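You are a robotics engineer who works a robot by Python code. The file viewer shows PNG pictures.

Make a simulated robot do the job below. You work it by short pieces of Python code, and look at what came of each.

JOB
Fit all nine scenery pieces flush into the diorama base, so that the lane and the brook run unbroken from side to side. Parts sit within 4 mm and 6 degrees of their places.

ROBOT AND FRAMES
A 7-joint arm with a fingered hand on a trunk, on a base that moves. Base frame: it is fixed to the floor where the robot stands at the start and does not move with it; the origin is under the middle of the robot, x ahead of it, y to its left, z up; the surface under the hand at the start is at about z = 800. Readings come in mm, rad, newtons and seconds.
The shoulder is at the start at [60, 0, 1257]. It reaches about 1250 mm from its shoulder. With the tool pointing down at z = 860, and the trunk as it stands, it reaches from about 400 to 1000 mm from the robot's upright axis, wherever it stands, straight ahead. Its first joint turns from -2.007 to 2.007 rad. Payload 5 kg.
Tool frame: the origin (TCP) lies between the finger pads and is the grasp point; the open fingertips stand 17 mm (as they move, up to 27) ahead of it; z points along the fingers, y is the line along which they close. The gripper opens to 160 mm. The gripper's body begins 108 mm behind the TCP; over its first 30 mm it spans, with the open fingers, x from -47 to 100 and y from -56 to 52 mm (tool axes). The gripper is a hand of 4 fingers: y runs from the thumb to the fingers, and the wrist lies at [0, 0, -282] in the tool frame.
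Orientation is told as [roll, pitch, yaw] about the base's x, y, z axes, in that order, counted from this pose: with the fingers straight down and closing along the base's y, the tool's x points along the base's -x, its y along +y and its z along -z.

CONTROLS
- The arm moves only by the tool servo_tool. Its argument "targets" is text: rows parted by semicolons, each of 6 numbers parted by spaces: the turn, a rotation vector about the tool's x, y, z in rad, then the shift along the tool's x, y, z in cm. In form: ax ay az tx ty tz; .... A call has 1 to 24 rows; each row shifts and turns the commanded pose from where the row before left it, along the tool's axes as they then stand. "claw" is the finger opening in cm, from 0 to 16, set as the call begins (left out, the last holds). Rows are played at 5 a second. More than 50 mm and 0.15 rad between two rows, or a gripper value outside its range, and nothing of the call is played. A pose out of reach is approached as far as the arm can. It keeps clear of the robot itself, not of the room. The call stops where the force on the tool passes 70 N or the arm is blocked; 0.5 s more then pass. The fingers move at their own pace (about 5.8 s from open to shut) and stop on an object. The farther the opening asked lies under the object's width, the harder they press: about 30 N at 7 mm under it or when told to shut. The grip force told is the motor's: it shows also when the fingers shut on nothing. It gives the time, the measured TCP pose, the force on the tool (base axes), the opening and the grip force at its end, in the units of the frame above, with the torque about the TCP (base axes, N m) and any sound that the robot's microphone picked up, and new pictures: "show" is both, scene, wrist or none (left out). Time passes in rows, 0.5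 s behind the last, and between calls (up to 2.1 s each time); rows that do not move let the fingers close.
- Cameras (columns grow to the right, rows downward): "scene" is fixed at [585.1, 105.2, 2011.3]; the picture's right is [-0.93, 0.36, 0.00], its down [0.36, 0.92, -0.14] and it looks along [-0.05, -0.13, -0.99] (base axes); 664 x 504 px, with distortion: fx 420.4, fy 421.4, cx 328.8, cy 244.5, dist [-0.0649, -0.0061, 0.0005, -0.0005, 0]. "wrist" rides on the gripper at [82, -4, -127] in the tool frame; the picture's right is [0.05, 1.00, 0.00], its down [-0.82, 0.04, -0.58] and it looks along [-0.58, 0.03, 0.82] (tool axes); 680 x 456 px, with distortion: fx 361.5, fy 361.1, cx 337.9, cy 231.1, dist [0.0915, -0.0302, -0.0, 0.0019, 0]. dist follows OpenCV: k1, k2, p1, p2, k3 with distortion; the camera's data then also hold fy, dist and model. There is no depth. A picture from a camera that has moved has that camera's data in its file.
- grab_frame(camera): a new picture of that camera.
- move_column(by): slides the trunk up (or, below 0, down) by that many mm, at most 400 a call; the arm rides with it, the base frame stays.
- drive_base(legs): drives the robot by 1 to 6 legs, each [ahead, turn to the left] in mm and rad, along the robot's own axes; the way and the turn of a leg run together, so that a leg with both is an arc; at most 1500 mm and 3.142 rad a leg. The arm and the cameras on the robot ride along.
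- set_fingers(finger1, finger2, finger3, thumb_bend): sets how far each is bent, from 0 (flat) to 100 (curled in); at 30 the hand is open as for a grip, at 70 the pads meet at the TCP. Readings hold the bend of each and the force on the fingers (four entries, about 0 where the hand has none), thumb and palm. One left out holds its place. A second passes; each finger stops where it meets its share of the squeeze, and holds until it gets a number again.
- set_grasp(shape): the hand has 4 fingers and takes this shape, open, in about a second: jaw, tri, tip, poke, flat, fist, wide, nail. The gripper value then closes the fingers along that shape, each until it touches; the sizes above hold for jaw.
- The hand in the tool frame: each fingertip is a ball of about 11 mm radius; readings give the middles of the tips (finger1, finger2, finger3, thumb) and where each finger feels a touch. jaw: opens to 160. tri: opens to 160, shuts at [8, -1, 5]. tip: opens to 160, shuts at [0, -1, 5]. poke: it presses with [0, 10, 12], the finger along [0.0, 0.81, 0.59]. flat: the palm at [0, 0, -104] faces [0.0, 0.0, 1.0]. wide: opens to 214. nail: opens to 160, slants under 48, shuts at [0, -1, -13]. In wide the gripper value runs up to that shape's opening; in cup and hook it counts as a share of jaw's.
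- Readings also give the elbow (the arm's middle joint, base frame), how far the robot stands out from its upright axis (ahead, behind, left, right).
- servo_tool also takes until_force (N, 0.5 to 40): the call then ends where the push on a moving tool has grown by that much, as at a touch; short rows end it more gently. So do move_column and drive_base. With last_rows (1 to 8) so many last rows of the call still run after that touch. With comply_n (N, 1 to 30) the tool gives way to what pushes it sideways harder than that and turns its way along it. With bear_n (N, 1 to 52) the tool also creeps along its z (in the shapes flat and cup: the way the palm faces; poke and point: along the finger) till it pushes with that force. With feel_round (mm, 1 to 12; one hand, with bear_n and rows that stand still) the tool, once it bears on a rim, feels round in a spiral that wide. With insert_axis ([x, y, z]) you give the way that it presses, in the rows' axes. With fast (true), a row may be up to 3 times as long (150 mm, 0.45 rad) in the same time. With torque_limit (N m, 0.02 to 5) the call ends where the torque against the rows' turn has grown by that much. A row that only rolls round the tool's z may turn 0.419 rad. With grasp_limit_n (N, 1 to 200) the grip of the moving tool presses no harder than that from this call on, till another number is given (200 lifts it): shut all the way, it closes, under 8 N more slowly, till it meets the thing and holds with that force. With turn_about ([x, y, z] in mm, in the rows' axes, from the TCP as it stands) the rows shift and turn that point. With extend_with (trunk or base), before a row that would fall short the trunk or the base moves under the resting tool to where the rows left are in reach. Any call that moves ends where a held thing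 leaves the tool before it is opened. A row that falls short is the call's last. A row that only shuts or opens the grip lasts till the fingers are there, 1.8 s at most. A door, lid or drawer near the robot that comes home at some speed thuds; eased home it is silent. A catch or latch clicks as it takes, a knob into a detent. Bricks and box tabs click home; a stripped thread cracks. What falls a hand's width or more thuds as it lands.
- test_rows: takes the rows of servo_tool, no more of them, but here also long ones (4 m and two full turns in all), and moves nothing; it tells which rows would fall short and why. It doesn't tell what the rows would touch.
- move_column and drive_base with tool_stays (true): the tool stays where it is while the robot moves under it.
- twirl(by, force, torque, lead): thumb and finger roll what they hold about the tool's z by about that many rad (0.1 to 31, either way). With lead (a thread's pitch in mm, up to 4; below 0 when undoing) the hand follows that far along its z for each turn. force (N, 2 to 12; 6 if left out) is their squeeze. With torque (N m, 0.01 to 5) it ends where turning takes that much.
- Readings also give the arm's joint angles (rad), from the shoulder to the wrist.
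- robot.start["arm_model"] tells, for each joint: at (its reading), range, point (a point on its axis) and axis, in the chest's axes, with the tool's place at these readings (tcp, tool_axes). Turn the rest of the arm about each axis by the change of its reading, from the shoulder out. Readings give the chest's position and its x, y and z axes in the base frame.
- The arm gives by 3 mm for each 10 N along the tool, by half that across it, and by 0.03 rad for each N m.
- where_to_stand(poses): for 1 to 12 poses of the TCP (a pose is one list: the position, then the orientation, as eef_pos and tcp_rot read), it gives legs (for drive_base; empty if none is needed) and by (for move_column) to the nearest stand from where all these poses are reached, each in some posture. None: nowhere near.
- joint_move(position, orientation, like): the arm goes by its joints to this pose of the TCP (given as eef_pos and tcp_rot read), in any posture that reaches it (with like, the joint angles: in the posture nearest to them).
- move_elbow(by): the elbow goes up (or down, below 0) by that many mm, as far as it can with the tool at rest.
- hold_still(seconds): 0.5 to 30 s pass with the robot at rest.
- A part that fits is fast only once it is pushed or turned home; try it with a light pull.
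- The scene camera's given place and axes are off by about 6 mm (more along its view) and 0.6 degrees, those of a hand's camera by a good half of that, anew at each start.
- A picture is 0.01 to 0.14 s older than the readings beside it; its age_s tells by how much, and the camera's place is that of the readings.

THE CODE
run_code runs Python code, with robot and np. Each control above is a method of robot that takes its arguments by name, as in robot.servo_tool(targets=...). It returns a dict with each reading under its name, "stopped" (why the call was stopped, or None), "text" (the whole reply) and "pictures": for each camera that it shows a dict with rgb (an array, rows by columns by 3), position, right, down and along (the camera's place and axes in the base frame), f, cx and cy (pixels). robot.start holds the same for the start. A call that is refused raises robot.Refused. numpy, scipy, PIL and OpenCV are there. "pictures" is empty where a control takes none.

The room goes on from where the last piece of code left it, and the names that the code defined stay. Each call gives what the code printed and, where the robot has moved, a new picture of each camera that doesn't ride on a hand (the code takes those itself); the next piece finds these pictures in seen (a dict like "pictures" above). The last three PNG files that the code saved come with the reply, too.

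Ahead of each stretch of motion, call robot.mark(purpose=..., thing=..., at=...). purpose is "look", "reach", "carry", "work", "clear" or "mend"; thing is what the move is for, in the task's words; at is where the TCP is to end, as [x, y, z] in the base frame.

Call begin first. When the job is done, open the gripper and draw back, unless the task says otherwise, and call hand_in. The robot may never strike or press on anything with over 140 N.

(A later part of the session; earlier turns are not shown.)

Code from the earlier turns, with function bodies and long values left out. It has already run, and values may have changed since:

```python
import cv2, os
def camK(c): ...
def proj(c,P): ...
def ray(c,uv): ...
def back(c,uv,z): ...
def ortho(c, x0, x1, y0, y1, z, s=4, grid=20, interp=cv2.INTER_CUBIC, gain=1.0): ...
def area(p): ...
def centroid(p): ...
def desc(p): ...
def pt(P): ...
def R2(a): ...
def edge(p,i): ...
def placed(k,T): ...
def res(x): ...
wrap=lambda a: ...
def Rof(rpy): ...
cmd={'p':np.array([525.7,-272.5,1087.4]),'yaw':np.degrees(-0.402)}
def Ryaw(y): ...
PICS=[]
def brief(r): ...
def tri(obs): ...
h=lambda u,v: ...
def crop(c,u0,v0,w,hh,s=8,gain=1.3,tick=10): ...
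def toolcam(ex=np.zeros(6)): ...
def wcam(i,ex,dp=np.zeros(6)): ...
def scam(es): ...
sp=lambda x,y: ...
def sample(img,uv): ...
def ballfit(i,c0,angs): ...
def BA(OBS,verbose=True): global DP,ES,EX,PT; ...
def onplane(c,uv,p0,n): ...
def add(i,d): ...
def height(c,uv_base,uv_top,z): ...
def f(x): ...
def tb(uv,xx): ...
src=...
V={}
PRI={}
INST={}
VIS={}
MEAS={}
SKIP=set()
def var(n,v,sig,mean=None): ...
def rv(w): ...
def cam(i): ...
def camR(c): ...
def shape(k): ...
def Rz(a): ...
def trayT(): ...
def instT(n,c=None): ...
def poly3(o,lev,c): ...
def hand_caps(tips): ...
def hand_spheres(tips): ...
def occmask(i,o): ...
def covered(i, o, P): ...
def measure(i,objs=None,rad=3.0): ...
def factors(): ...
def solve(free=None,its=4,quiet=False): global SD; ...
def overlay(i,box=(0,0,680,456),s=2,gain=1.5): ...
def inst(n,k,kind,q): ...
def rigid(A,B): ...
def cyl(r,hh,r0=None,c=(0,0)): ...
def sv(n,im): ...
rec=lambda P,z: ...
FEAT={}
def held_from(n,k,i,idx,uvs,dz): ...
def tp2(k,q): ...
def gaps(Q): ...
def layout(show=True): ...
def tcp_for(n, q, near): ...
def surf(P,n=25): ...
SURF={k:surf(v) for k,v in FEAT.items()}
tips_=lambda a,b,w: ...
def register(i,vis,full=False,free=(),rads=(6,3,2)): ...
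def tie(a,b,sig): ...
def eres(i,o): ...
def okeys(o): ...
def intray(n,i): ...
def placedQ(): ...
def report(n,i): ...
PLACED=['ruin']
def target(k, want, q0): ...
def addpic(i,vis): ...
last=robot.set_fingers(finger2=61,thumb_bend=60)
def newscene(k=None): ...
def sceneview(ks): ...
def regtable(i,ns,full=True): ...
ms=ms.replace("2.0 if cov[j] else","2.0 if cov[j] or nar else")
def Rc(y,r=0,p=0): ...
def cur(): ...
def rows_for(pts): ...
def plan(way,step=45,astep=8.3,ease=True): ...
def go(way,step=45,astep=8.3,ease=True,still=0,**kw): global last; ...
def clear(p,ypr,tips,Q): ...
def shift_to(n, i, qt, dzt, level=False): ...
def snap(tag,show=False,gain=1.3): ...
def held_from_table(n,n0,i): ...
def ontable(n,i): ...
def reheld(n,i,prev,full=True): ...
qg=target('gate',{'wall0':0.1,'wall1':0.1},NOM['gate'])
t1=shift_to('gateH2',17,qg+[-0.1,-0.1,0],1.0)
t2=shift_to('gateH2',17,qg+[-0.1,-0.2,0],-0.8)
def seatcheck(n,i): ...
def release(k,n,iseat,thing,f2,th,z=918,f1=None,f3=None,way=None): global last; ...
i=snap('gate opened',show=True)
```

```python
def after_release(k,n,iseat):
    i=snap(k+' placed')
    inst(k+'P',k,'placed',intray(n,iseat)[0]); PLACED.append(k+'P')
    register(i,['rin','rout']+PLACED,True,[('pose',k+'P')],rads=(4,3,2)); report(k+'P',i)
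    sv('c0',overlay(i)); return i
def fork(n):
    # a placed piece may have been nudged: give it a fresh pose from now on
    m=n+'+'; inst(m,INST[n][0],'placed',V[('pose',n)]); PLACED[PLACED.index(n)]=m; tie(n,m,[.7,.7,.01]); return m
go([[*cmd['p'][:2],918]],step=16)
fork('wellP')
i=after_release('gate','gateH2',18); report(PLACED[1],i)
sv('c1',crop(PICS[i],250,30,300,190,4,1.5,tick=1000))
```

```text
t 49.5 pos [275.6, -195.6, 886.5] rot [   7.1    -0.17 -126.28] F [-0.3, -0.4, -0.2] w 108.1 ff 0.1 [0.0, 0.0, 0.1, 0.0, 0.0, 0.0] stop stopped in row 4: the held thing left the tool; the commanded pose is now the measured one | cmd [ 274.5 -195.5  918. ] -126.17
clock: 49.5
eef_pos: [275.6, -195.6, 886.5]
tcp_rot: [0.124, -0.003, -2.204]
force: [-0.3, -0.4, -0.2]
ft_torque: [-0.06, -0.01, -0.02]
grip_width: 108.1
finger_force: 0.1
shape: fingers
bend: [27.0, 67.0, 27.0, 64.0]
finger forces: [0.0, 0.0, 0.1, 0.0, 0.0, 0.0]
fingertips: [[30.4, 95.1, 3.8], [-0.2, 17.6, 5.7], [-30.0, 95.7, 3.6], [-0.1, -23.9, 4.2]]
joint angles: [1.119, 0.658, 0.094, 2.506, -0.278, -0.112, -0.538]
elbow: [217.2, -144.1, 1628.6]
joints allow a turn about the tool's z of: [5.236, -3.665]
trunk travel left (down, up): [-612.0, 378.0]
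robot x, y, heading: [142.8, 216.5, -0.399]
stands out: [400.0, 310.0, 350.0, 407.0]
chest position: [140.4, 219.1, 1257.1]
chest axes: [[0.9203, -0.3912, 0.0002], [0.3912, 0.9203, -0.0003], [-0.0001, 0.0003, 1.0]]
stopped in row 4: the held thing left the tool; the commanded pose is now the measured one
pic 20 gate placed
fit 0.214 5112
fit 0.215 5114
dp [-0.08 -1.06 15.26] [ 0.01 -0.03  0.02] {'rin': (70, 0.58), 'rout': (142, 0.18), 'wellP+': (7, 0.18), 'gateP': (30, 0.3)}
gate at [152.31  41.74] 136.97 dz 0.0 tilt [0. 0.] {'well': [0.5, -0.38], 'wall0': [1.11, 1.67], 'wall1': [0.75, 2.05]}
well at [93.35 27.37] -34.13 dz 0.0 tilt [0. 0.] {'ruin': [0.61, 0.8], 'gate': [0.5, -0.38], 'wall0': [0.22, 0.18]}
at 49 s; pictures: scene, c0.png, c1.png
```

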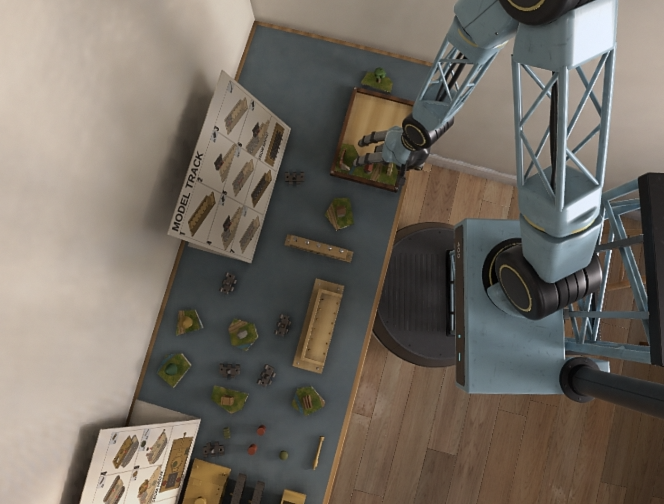

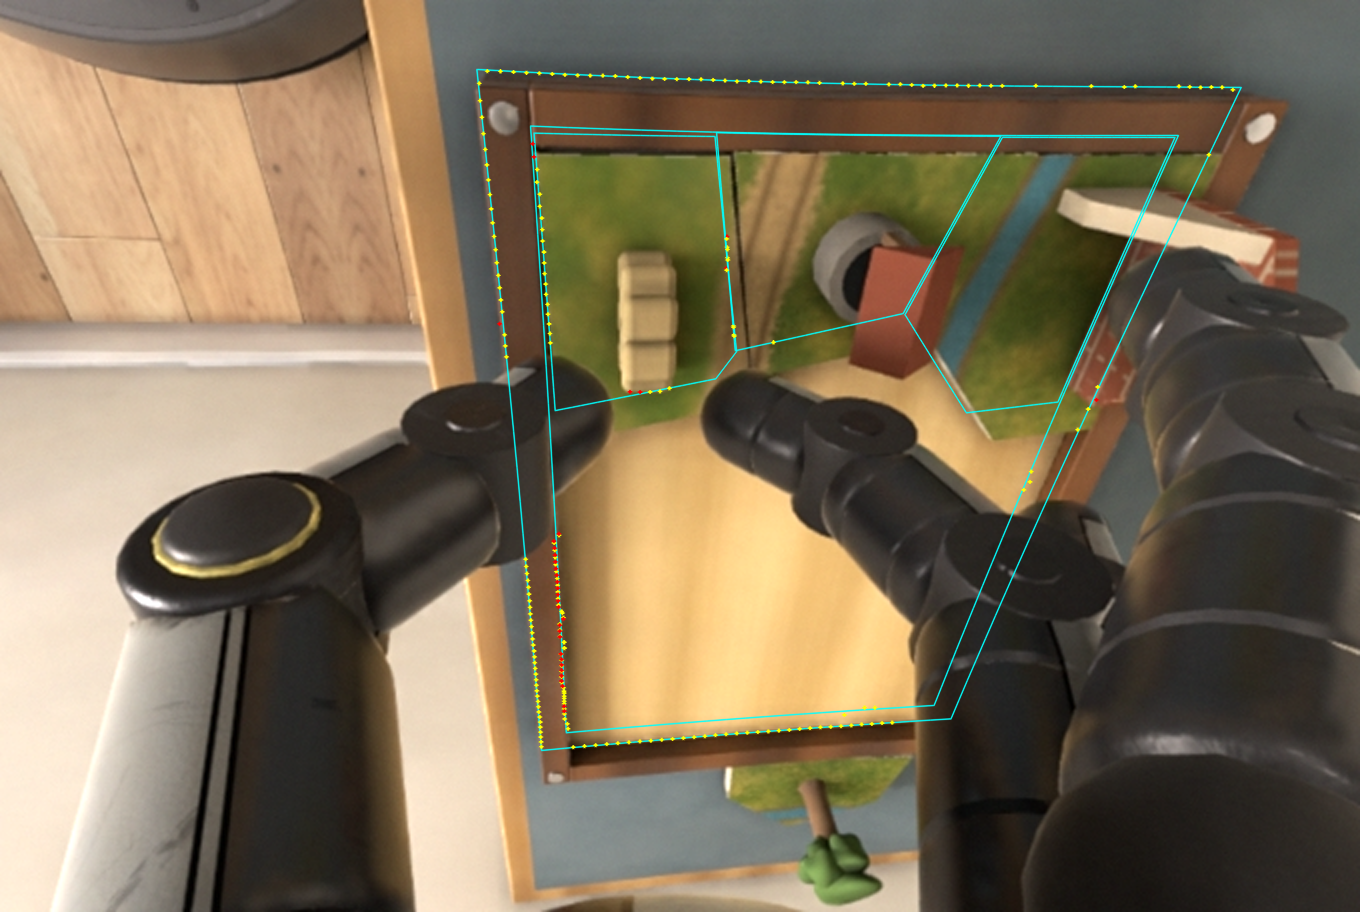

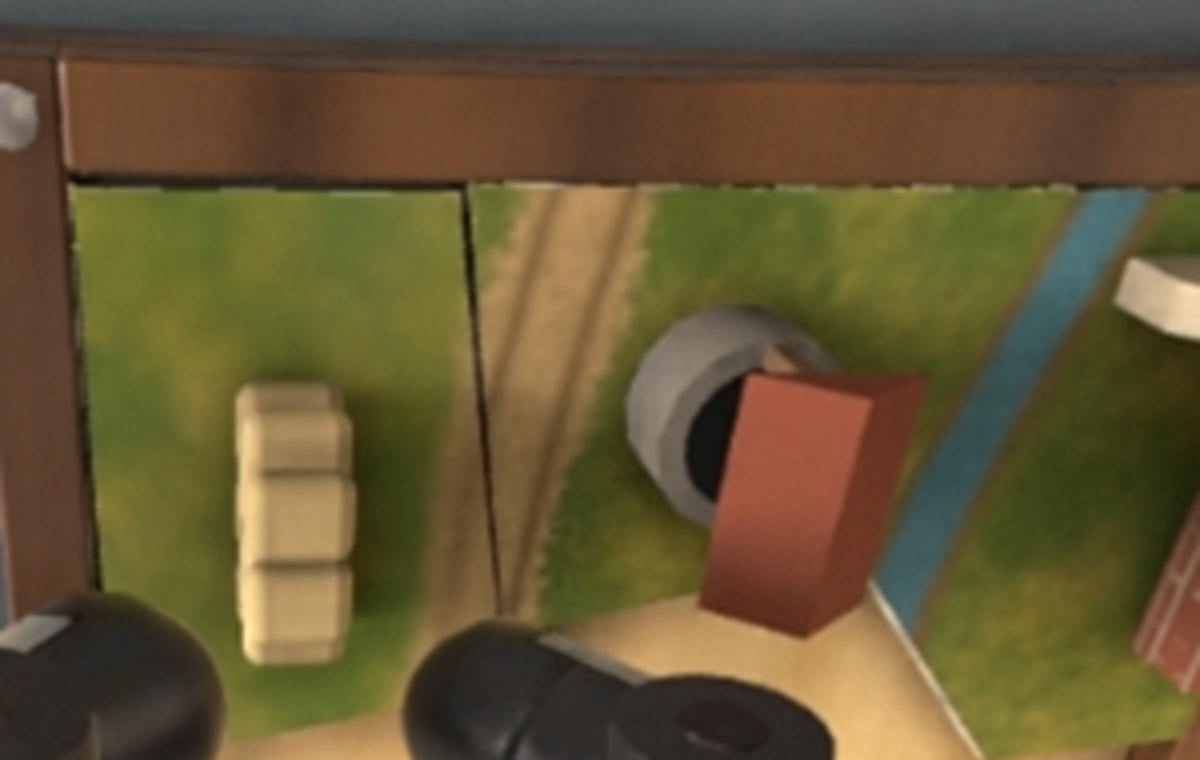

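```python
def sync(p=None):
    e=np.degrees(last['tcp_rot']); cmd['p']=np.array(last['eef_pos'] if p is None else p,float); cmd['yaw']+=wrap(e[2]-cmd['yaw']); cmd['roll'],cmd['pitch']=e[:2]
_go=go
def go(*a,**k):
    r=_go(*a,**k)
    if r['stopped']: sync()
    return r
sync(); PICS[20]['cmd']=(cmd['p'].copy(),cmd['yaw']); PICS[20]['cmd6']=cur()
for k in [k for k in MEAS if k[0]==20]: MEAS.pop(k)
V.pop(('dp',20)); addpic(20,[]); V[('pose','gateP')][:]=intray('gateH2',18)[0]; V[('pose','wellP+')][:]=V[('pose','wellP')]
solve(its=3)
register(20,['rin','rout']+PLACED,True,[('pose','gateP'),('pose','wellP+')]); report('gateP',20); report('wellP+',20)
# the tree piece, from the pictures taken so far
V[('sh','tree')].reshape(-1,2)[2]+=[0,0]
tv=[2,8,12,16,17,20]
for j in tv: VIS[j]=VIS[j]+['tree0']
sv('c1',np.vstack([np.hstack([overlay(2,(370,330,100,80),6,1.2),overlay(8,(355,362,100,80),6,1.2)]),np.hstack([overlay(12,(355,355,100,80),6,1.2),overlay(16,(357,365,100,80),6,1.2)])]))
sv('c0',overlay(20))
```

```text
fit 0.211 4865
fit 0.214 5307
fit 0.214 5308
dp [-0.43  0.34 -0.91] [ 0.06 -0.02  0.01] {'rin': (136, 0.18), 'rout': (162, 0.18), 'ruin': (35, 0.34), 'wellP+': (51, 0.17), 'gateP': (59, 0.19)}
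gate at [152.64  42.06] 137.02 dz 0.0 tilt [0. 0.] {'well': [1.44, 0.58], 'wall0': [1.31, 1.91], 'wall1': [0.02, 1.41]}
well at [92.74 27.35] -34.11 dz 0.0 tilt [0. 0.] {'ruin': [0.1, 0.34], 'gate': [1.44, 0.58], 'wall0': [0.21, 0.19]}
at 49 s; pictures: c1.png, c0.png
```

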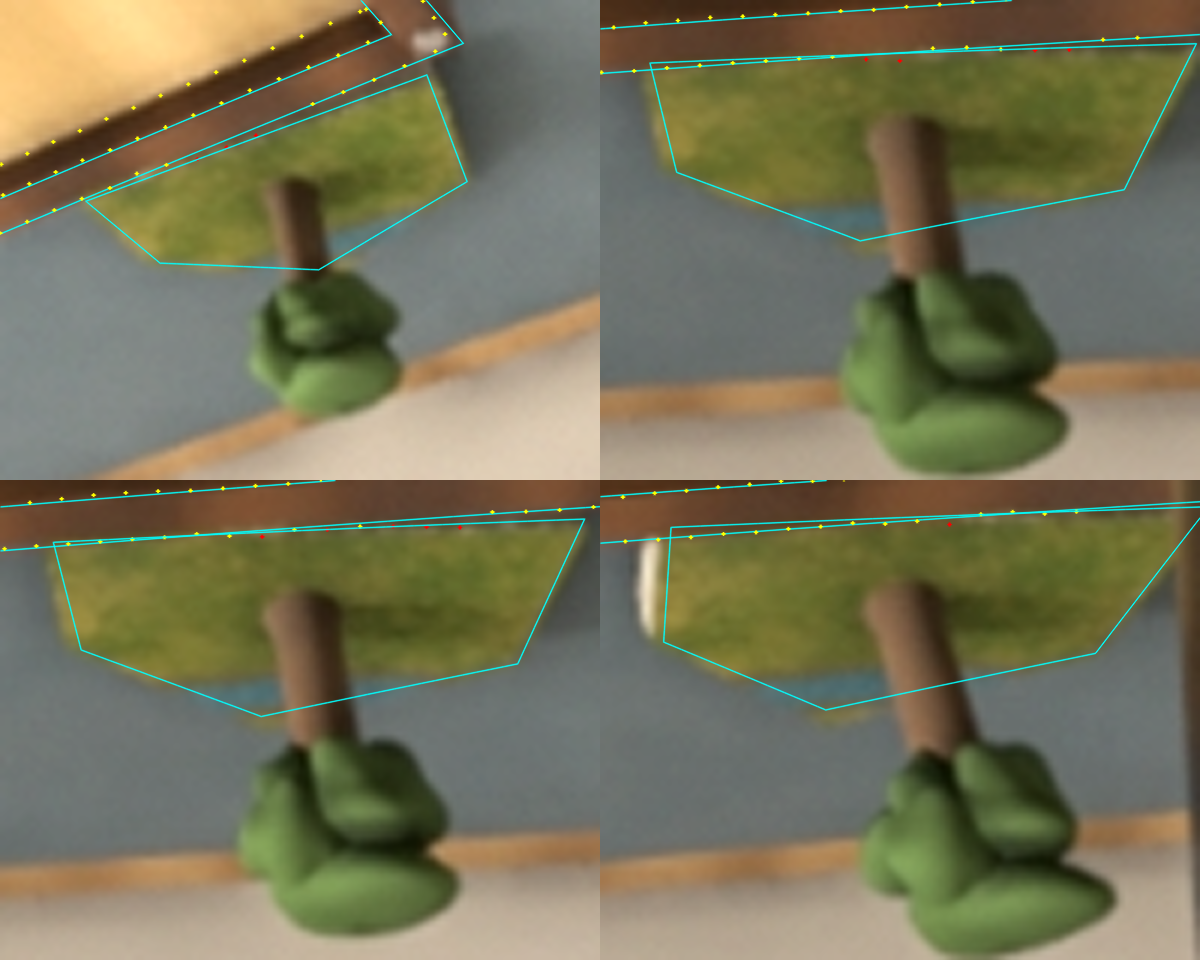

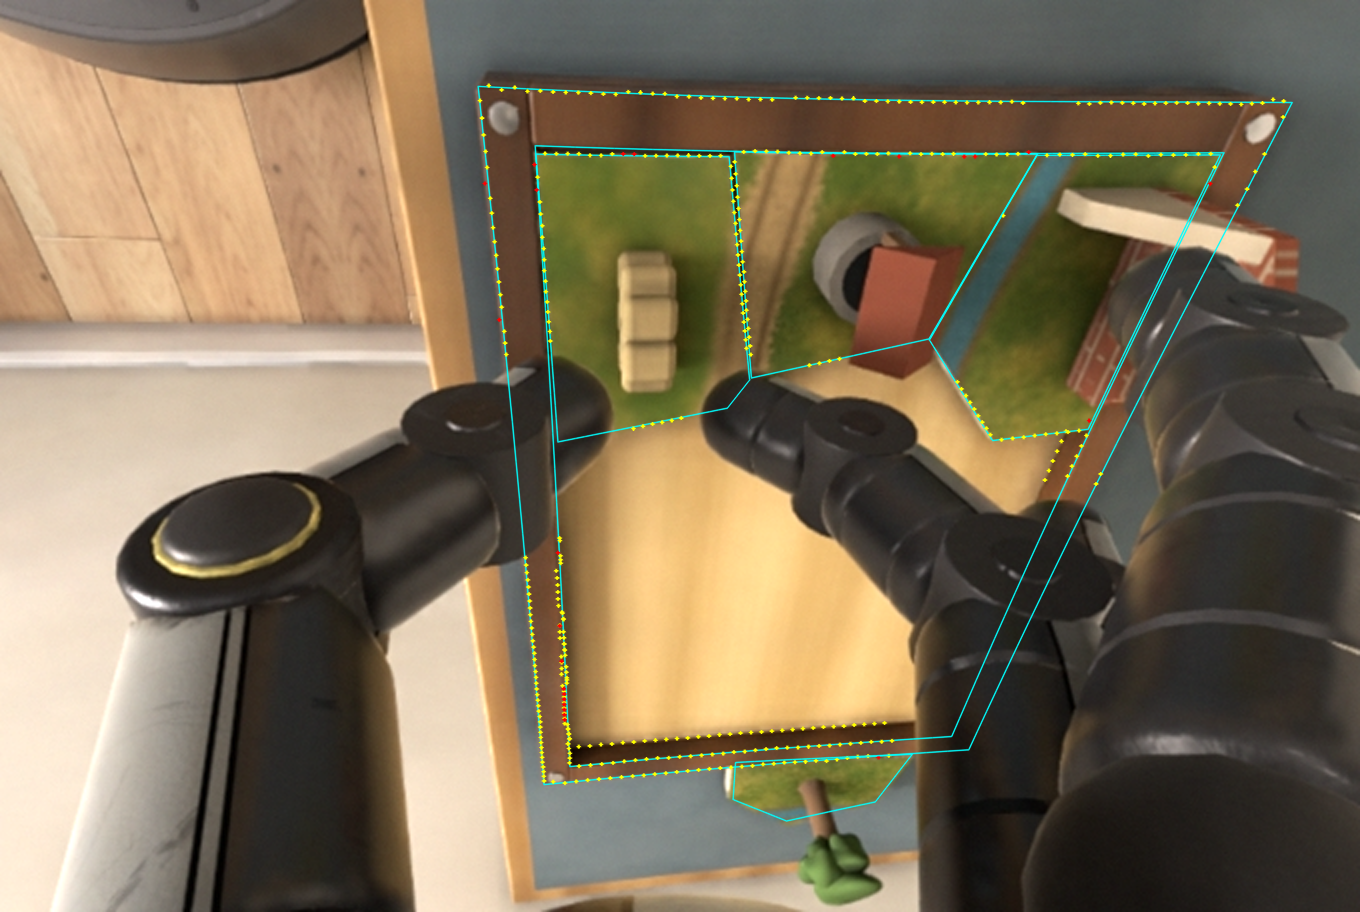

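```python
FEAT['tree']=np.vstack([cyl(7,28),cyl(19,62)[16:]])
for j in tv:
    SKIP.add((j,'tree0',4)); measure(j,['tree0'],rad=3)
solve(its=3); print(V[('pose','tree0')],desc(shape('tree')))
def sideview(i,ctr,half=35,z0=-10,z1=75,s=6,gain=1.4,zt=None):
    c=cam(i); zt=V['z'][0] if zt is None else zt
    d=np.r_[(np.array(ctr)-c['position'][:2]),0]; d/=np.linalg.norm(d); r=np.array([-d[1],d[0],0])
    A,Z=np.meshgrid(-half+(np.arange(2*half*s)+.5)/s,z1-(np.arange((z1-z0)*s)+.5)/s)
    uv=proj(c,np.r_[ctr,zt]+A[...,None]*r+Z[...,None]*np.array([0,0,1.])).astype(np.float32)
    im=np.clip(cv2.remap(c['rgb'],uv[...,0],uv[...,1],cv2.INTER_CUBIC)*gain,0,255).astype(np.uint8)
    for a in range(-30,31,10):
        cv2.putText(im,str(a),(int((a+half)*s)-8,im.shape[0]-4),0,0.4,(255,255,0),1)
        for z in range(0,z1,10):
            cv2.circle(im,(int((a+half)*s),int((z1-z)*s)),1,(255,255,255),-1)
            if a==0: cv2.putText(im,str(z),(0,int((z1-z)*s)),0,0.4,(255,255,0),1)
    v=np.r_[ctr,zt+25]-c['position']
    cv2.putText(im,f'pic {i} right={np.degrees(np.arctan2(r[1],r[0])):.0f} elev={np.degrees(np.arctan2(-v[2],np.hypot(*v[:2]))):.0f}',(30,14),0,0.5,(255,255,255),1)
    return im
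ct=centroid(poly3('tree0','top',None)[:,:2]); print(ct)
sv('c0',np.hstack([sideview(j,ct) for j in (2,8,16,20)]))
```

```text
fit 0.217 5400
[ 192.78538157 -474.43045892   -0.01938628] <v0:84> 33.4 <v1:128> 42.2 <v2:133> 49.3 <v3:118> 44.0 <v4:77> 96.3
[ 192.85049149 -474.28862849]
at 49 s; pictures: c0.png
```

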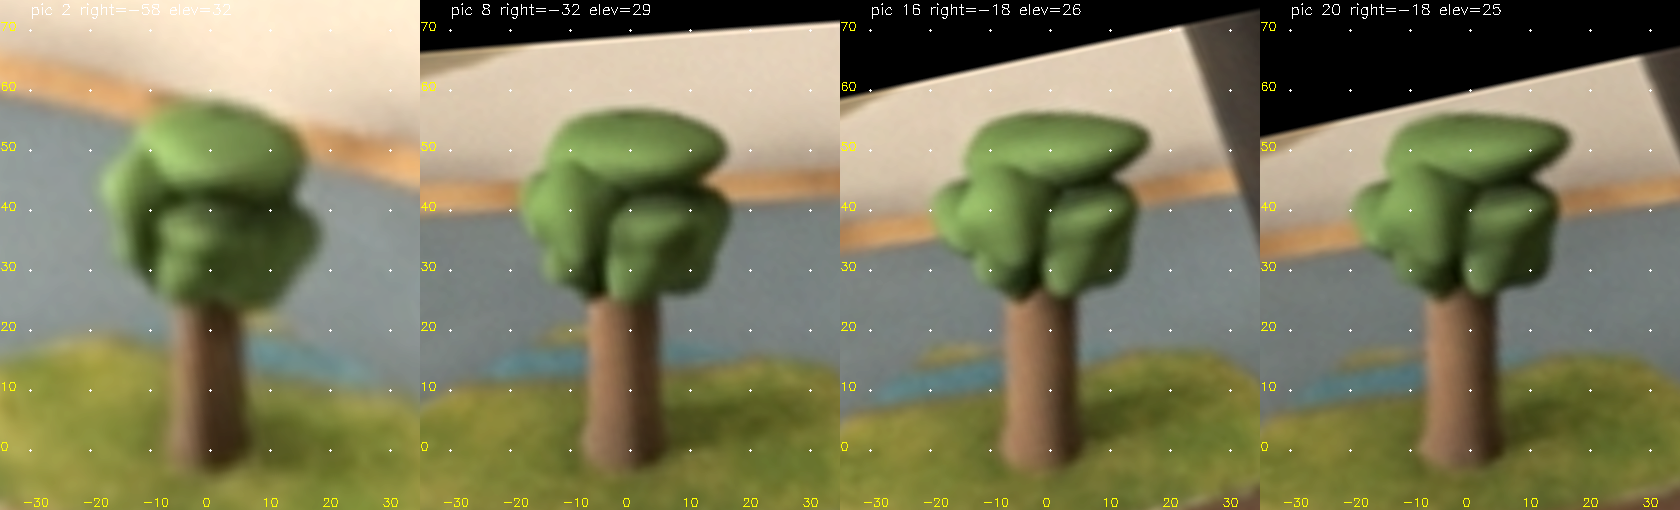

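```python
FEAT['tree']=np.vstack([cyl(7,28),cyl(18,45)[16:],cyl(13,57)[16:]]); SURF['tree']=np.vstack([surf(cyl(6.5,28)),surf(np.vstack([cyl(12,28)[16:],cyl(17.5,37)[16:],cyl(17.5,50)[16:],cyl(11,56)[16:]]))])
robot.mark(purpose='reach',thing='scenery piece with the tree',at=[192.5,-474,834.5])
go([[272,-205,920,-126,7,0],[198,-466,905,-124,7,0]],claw=4.8,step=40)
i=snap('above tree')
addpic(i,['tree0','rin','rout']); measure(i,['rin','rout'],rad=6); solve([('dp',i)],quiet=True); measure(i,rad=5); solve([('dp',i),('pose','tree0')],quiet=True)
print(V[('pose','tree0')]); sv('c0',overlay(i))
```

```text
t 51.9 pos [196.7, -466.6, 904.5] rot [   7.16   -0.06 -124.05] F [0.0, -0.2, -0.3] w 48.1 ff 0.0 [0.0, 0.0, 0.1, 0.0, 0.0, 0.0] stop None | cmd [ 198. -466.  905.] -124.0
pic 21 above tree
[ 192.52072626 -474.2186279    -0.03481637]
at 52 s; pictures: scene, c0.png
```

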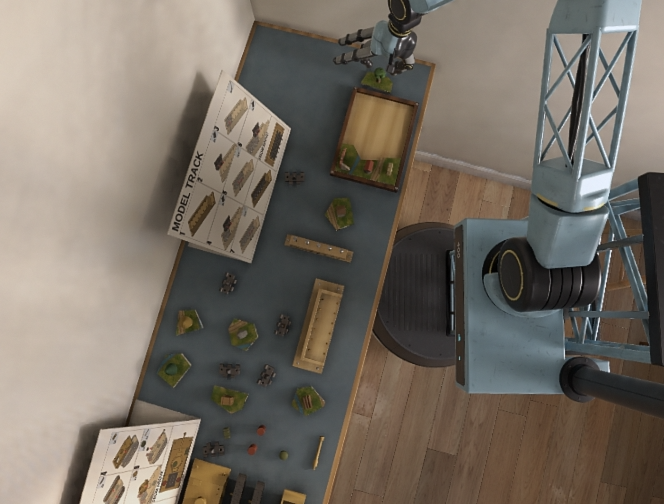

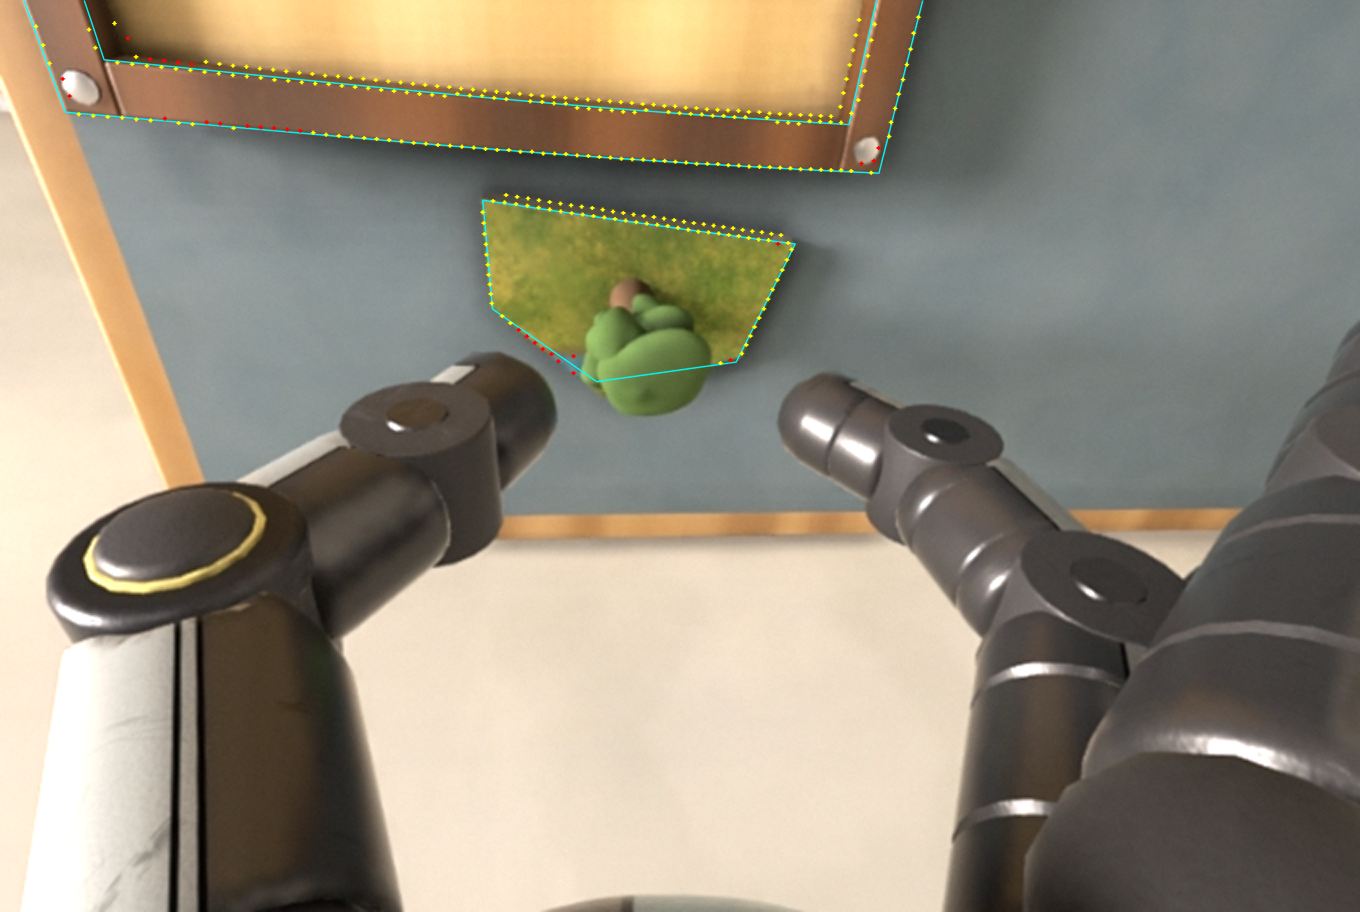

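```python
add(21,{'scr1':h(867,151),'scr2':h(80,88)})
solve(its=3)
for j in tv+[21]: measure(j,['tree0'],rad=3)
measure(21,rad=3); solve(its=3)
for k in ('ex','in','z','tray','bev'): print(k,V[k].round(4),SD[k].round(4))
print(V[('pose','tree0')],desc(shape('tree')))
ct=centroid(poly3('tree0','top',None)[:,:2]); print(ct, cam(21)['pt']-cmd['p'])
def topview(i,ctr,z,half=55,s=6,gain=1.5,n=None):
    im=ortho(cam(i),ctr[0]-half,ctr[0]+half+1e-6,ctr[1]-half,ctr[1]+half+1e-6,z,s=s,grid=10,gain=gain)
    cv2.drawMarker(im,(half*s,half*s),(255,0,0),0,12); 
    if n: p=poly3(n,'top',cam(i)); cv2.polylines(im,[np.c_[(p[:,0]-ctr[0]+half)*s,(ctr[1]+half-p[:,1])*s].astype(np.int32)],True,(0,255,255),1)
    return im
ims=[topview(j,ct,811,n='tree0',s=7) for j in (21,12)]
for im in ims: cv2.circle(im,(385,385),49,(255,0,0),1)
sv('c0',np.hstack(ims))
```

```text
fit 0.222 5714
fit 0.22 5722
ex [ 1.5663  0.5358 -3.4005  0.0012 -0.0026 -0.0016] [0.3712 0.2889 0.6144 0.0015 0.0012 0.0009]
in [-0.0011 -1.1798  0.3246 -0.0017] [0.0018 0.3994 0.7472 0.0021]
z [810.648    9.0224  -0.3236] [0.489  0.1242 0.16  ]
tray [ 423.1477 -251.3694    2.5093  179.4471  259.5622   11.8404  824.4065] [0.2202 0.2322 0.0011 0.2644 0.3764 0.105  0.5153]
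bev [0.4332 0.2753] [0.2968 0.0971]
[ 192.43355564 -474.05595362   -0.03139824] <v0:83> 34.0 <v1:130> 41.8 <v2:130> 51.2 <v3:118> 43.0 <v4:79> 96.5
[ 192.33917051 -473.91756535] [-0.67182672 -0.32969992 -0.6437689 ]
at 52 s; pictures: c0.png
```

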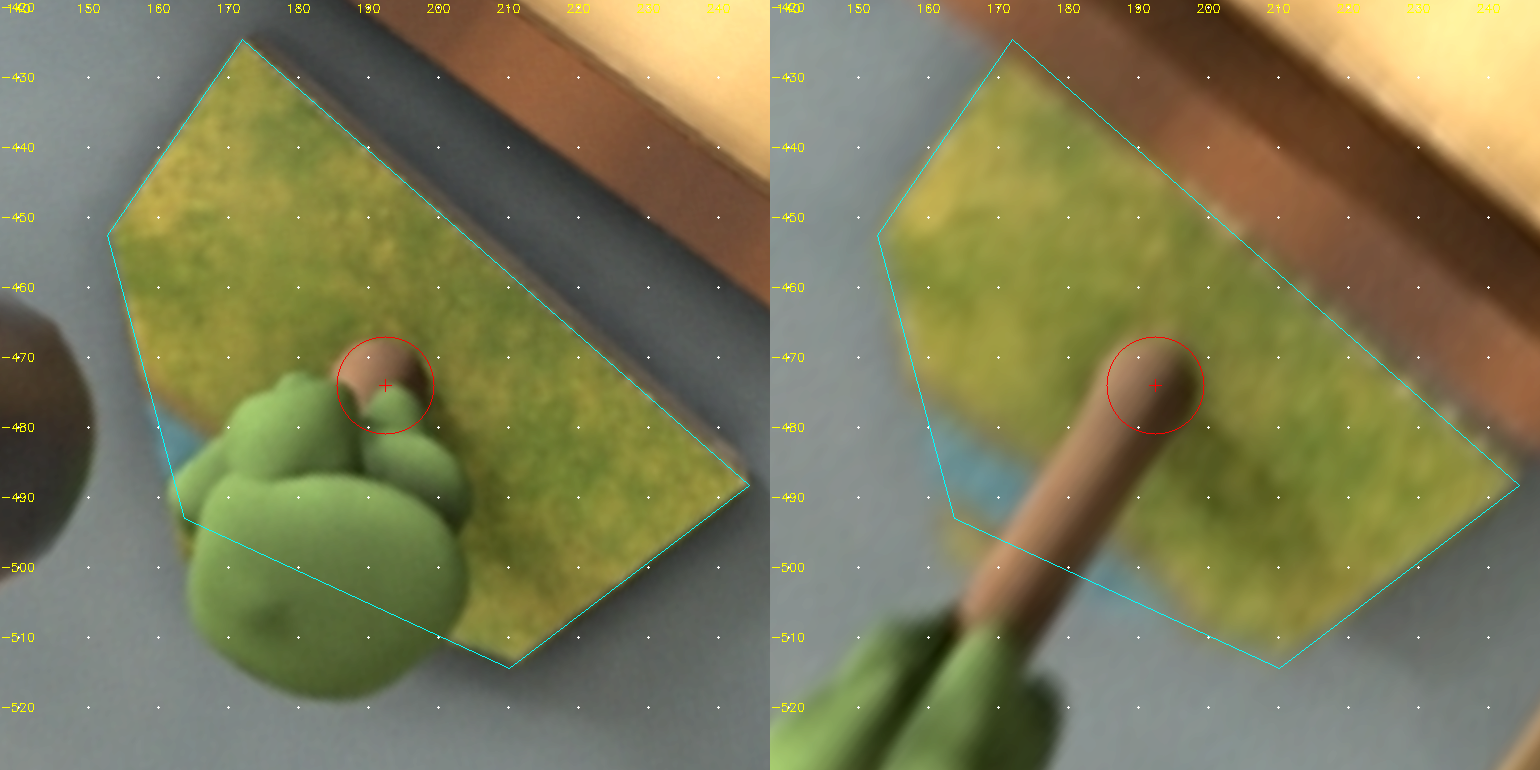

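```python
def setvert(n,j,xy):
    k=INST[n][0]; q=V[('pose',n)]; v=(np.array(xy)-q[:2])@R2(q[2]); shape(k)[j]=v; PRI[('sh',k)][0].reshape(-1,2)[j]=v
setvert('tree0',2,(163.6,-499.3)); setvert('tree0',3,(210.5,-513.5))
for j in tv+[21]: measure(j,['tree0'],rad=2)
solve(its=3)
print(V[('pose','tree0')],desc(shape('tree')))
ct=centroid(poly3('tree0','top',None)[:,:2]); print(ct)
ims=[topview(j,ct,811,n='tree0',s=7) for j in (21,12)]
for im in ims: cv2.circle(im,(385,385),49,(255,0,0),1)
sv('c0',np.hstack(ims)); layout()
def grip_pose(ctr,yaw,hz,roll=0,fwd=0):
    a=np.radians(yaw); f=np.array([np.cos(a),np.sin(a)]); s=np.array([-f[1],f[0]])
    p=np.array(ctr)+f*fwd+s*(0.9-5*np.sin(np.radians(roll)))
    return [p[0],p[1],V['z'][0]+hz-0.4,yaw,roll,0]
g=grip_pose(ct,-124,23.8,7); print(g)
```

```text
fit 0.219 5712
[ 192.29573273 -473.9319297    -0.03496925] <v0:83> 33.4 <v1:133> 48.3 <v2:119> 49.7 <v3:126> 41.9 <v4:79> 96.4
[ 191.66351034 -474.78620107]
gap [-0.62  1.49] rms 0.73
tree [ 24.9 133.5] 129.4
house [144.4 121. ] -169.6
well [92.6 28.7] -34.3
gate [151.5  42. ] 136.2
hay [ 98.7 230.5] 4.8
rock [ 87.7 164. ] 84.9
fir [ 34.2 218.4] 58.6
crate [152.2 209.3] 125.1
logs [79.4 90.2] -173.4
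[np.float64(191.9044728317176), np.float64(-474.9487323272138), np.float64(834.0814557393418), -124, 7, 0]
at 52 s; pictures: c0.png
```

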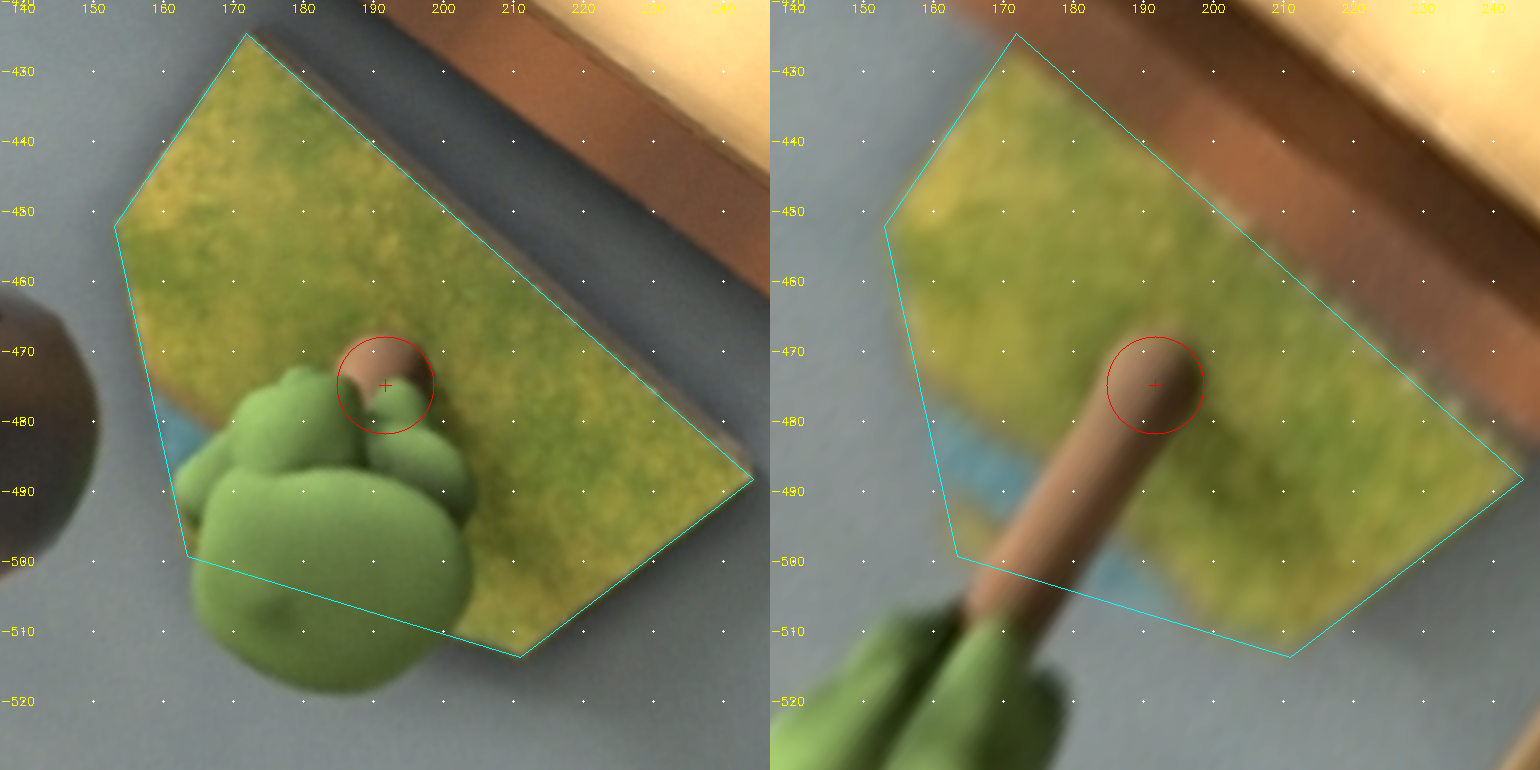

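```python
go([[g[0],g[1],888,*g[3:]],g],step=20)
i=snap('at tree'); print(last['bend'])
register(i,['tree0','rin','rout']); print(cam(i)['pt']); sv('c0',overlay(i))
```

```text
t 53.2 pos [191.1, -475.4, 833.9] rot [   7.05   -0.06 -124.16] F [0.0, 1.2, 1.8] w 48.4 ff 0.0 [0.0, 0.0, 0.0, 0.0, 1.0, 0.0] stop None | cmd [ 191.9 -474.9  834.1] -124.0
pic 22 at tree
[1.0, 58.0, 2.0, 58.0]
dp [ 1.12  0.65 -0.65] [ 0.03 -0.02 -0.01] {'tree0': (93, 0.39), 'rin': (141, 0.22), 'rout': (82, 0.36)}
[ 192.21611622 -474.74750361  833.24997876]
at 53 s; pictures: scene, c0.png
```

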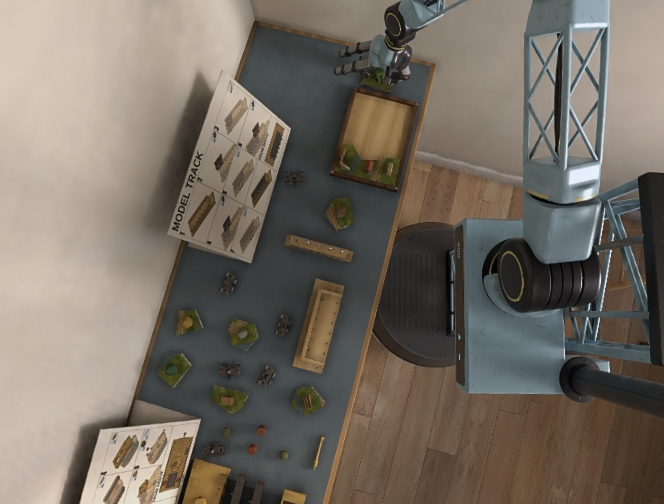

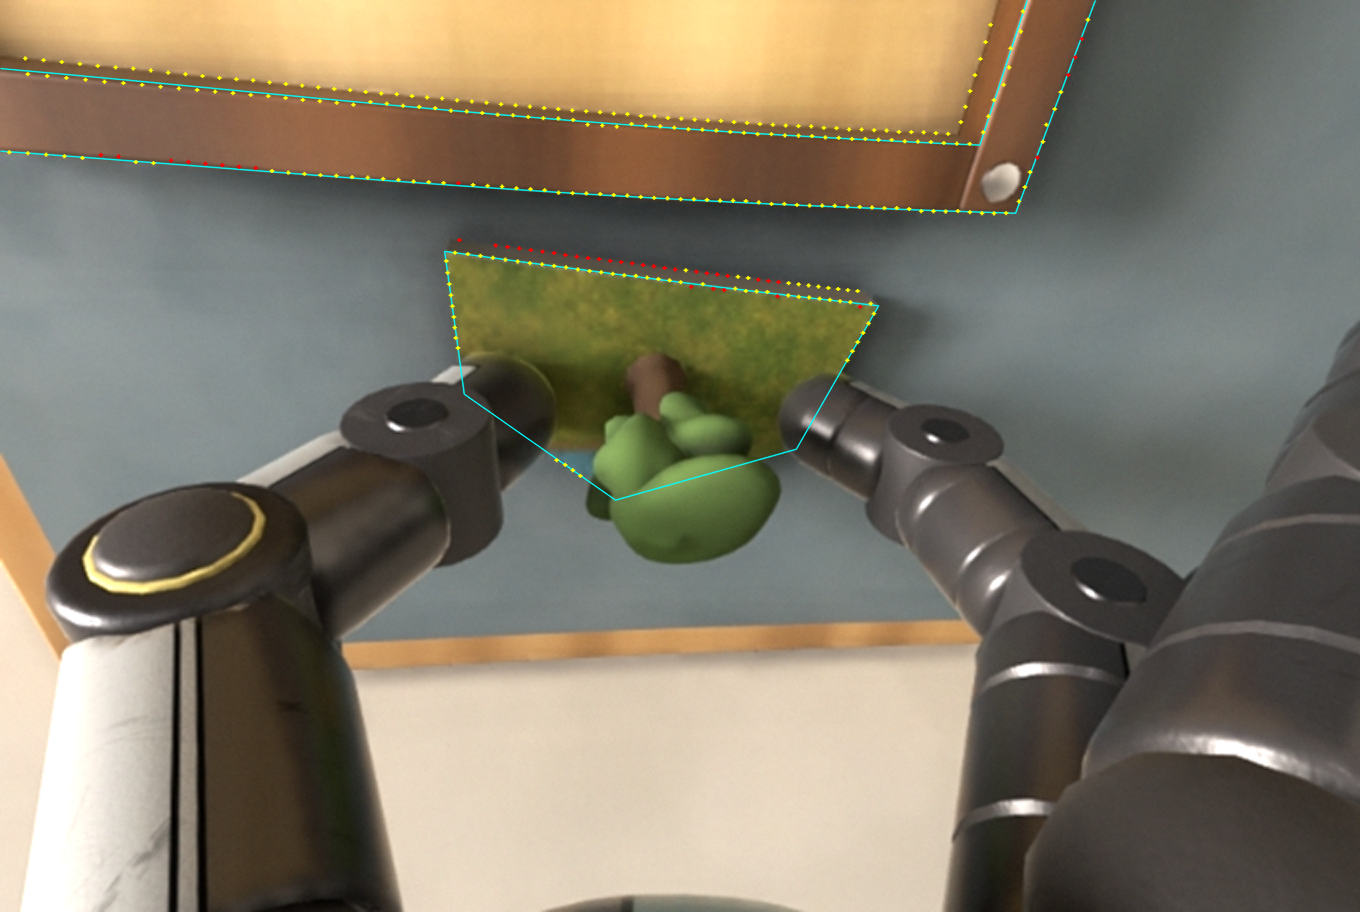

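```python
def pinch(k,n0,dz=0,limit=22,extra=()):
    go([cur()+[0,0,dz,0,0,0]],claw=0,grasp_limit_n=limit,still=2)
    if last['finger_force']<limit*0.7: go([cur()],still=3)
    print(last['bend'],last['touch'],last.get('mean force'))
    i=snap(k+' gripped'); n=k+'H'
    held_from_table(n,n0,i); q0=V[('pose',n)].copy()
    register(i,[n]+list(extra),free=[('pose',n)],rads=(10,6,3,2)); print(q0.round(3),V[('pose',n)].round(3)); print((poly3(n,'top',cam(i))[:,2]-V['z'][0]).round(2))
    sv('c0',overlay(i)); return i
i=pinch('tree','tree0',0.3,extra=['rin','rout'])
```

```text
t 56.1 pos [191.5, -475.7, 834.0] rot [   7.1    -0.06 -124.05] F [-0.1, -0.3, -1.4] w 10.1 ff 21.8 [0.1, 18.7, 0.0, 0.1, 18.9, 0.0] stop None | cmd [ 191.9 -474.9  834.4] -124.0
[19.0, 70.0, 22.0, 66.0] [None, [-1.7, 5.2, 3.9], None, [0.5, -9.5, 2.4]] [-0.07, 0.29, -0.1]
pic 23 tree gripped
dp [ 0.49  1.19 -0.26] [ 0.   -0.01 -0.06] {'treeH': (68, 0.66), 'rin': (142, 0.29), 'rout': (82, 0.32)}
[ -1.51   -3.193 -23.292   2.133  -0.124   0.001] [ -2.684  -2.552 -16.931   2.138  -0.184  -0.091]
[5.97 9.02 9.9  5.68 1.26]
at 56 s; pictures: scene, c0.png
```

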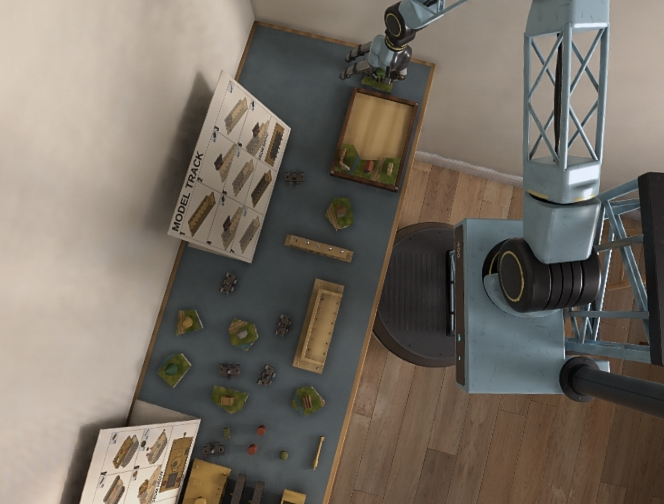

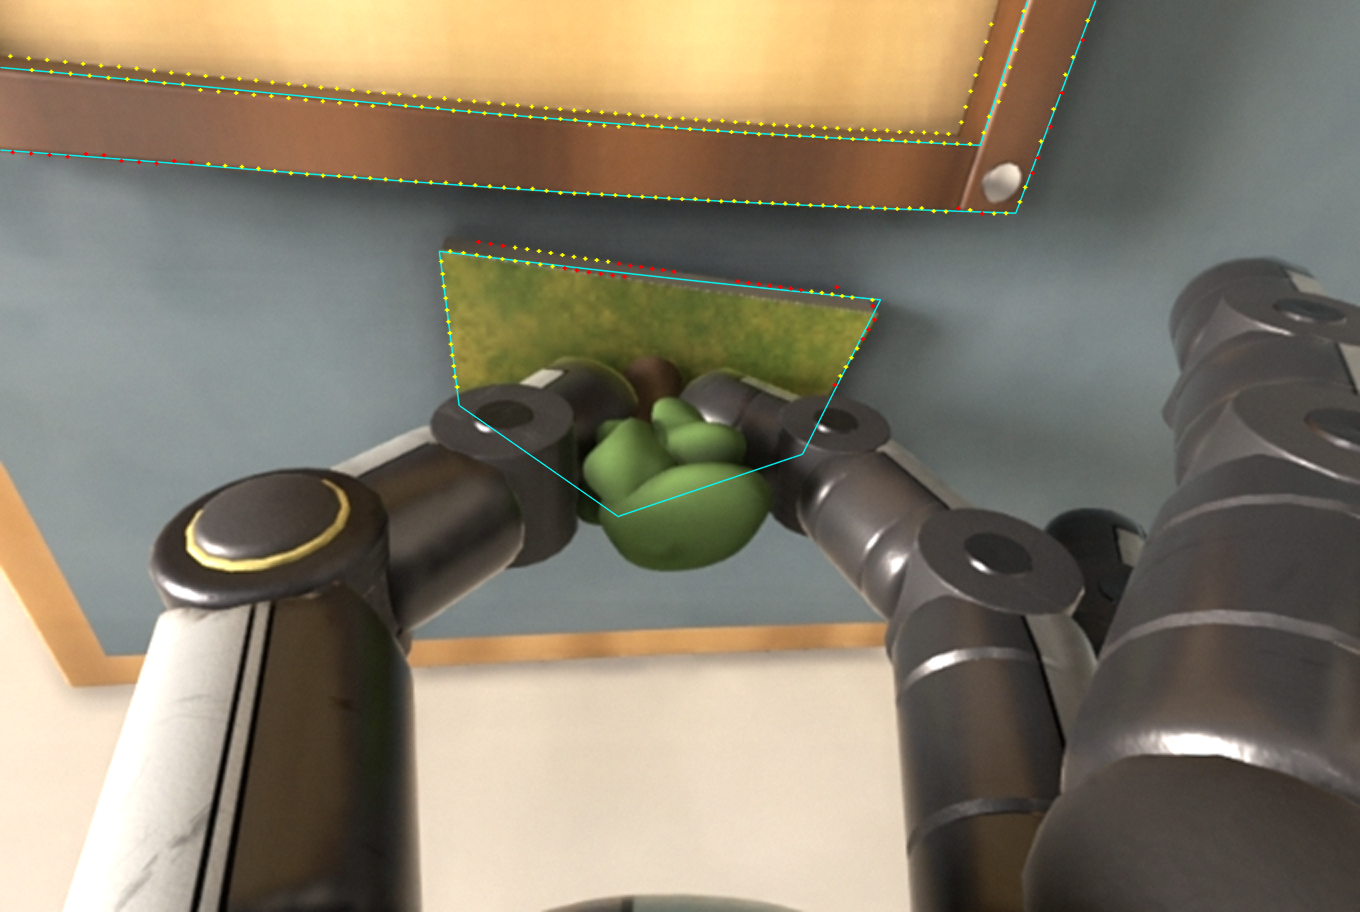

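```python
ms2=ms.replace("nar=side and 0.7<wd[j]<3.0 and not cov[j]","nar=((side and 0.7<wd[j]<3.0) or (rad>3.5 and o in INST and INST[o][1]!='placed' and (side or CHROMA[0]))) and not cov[j]")
ms2=ms2.replace("r_=min(rad,wd[j]*0.5) if side and wd[j]>=3 and not cov[j] else rad","r_=min(rad,wd[j]*0.5) if side and wd[j]>=3 and not cov[j] and not nar else rad")
CHROMA=[False]; exec(ms2)
cs_=src[src.index('def cam('):src.index('def camR(')].replace("fy=P['fy']*(1+n[0])","fy=P['fy']*(1+n[0]+n[7])").replace("np.array([n[3],0,0,0,0])","np.array([n[3],n[4],n[5],n[6],0])"); exec(cs_)
var('in',np.r_[V['in'],np.zeros(4)],[.004,1.5,1.5,.006,.004,.0008,.0008,.002],np.zeros(8))
def fitheld(n,n0,i,extra=()):
    held_from_table(n,n0,i); q0=V[('pose',n)].copy(); PRI[('pose',n)][1][:]=[10,10,.3,.3,.003,.003]
    register(i,[n]+list(extra),free=[('pose',n)],rads=(8,5))
    PRI[('pose',n)][1][:]=[10,10,1,.3,.03,.03]
    register(i,[n]+list(extra),free=[('pose',n)],rads=(3,2)); print(q0.round(3),V[('pose',n)].round(3)); print((poly3(n,'top',cam(i))[:,2]-V['z'][0]).round(2))
    ontable(n,i); solve(its=3); print(V[('pose',n)].round(3),SD[('pose',n)].round(3),(poly3(n,'top',cam(i))[:,2]-V['z'][0]).round(2))
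    sv('c0',overlay(i))
def pinch(k,n0,dz=0,limit=22,extra=()):
    go([cur()+[0,0,dz,0,0,0]],claw=0,grasp_limit_n=limit,still=2)
    print(last['bend'],last.get('touch'),last.get('mean force'))
    i=snap(k+' gripped'); fitheld(k+'H',n0,i,extra); return i
fitheld('treeH','tree0',23,['rin','rout'])
for k in ('ex','in','z','tray','bev'): print(k,V[k].round(4),SD[k].round(4))
print(desc(shape('tree')))
```

```text
dp [ 0.49  1.21 -0.24] [-0.   -0.01 -0.08] {'treeH': (58, 0.2), 'rin': (143, 0.24), 'rout': (82, 0.31)}
dp [ 0.47  1.22 -0.25] [-0.   -0.01 -0.08] {'treeH': (86, 0.13), 'rin': (143, 0.25), 'rout': (82, 0.3)}
[ -0.67   -2.926 -22.871   2.134  -0.124   0.001] [  0.544  -2.759 -22.992   2.111  -0.131  -0.023]
[-0.52  0.3   0.88  0.22 -0.84]
fit 0.228 6346
[  0.398  -2.882 -22.896   2.111  -0.127  -0.012] [0.968 0.958 0.538 0.021 0.004 0.01 ] [-0.04  0.38  0.72  0.44 -0.09]
ex [ 1.6422  0.4394 -3.2601  0.0009 -0.0022 -0.0016] [0.383  0.2776 0.5768 0.0017 0.0016 0.0008]
in [-0.0014 -1.4354 -0.0534 -0.0013 -0.0021 -0.0001 -0.     -0.0006] [0.0018 0.5492 0.7957 0.0031 0.0029 0.0006 0.0007 0.0012]
z [810.758    8.8999  -0.4627] [0.4479 0.1166 0.1539]
tray [ 423.1445 -251.3771    2.5094  179.5417  260.0186   11.8139  824.3944] [0.2182 0.2297 0.0009 0.2547 0.282  0.0825 0.4802]
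bev [0.3609 0.2002] [0.2884 0.0676]
<v0:83> 33.4 <v1:133> 48.3 <v2:119> 49.7 <v3:126> 41.9 <v4:79> 96.4
at 56 s; pictures: c0.png
```

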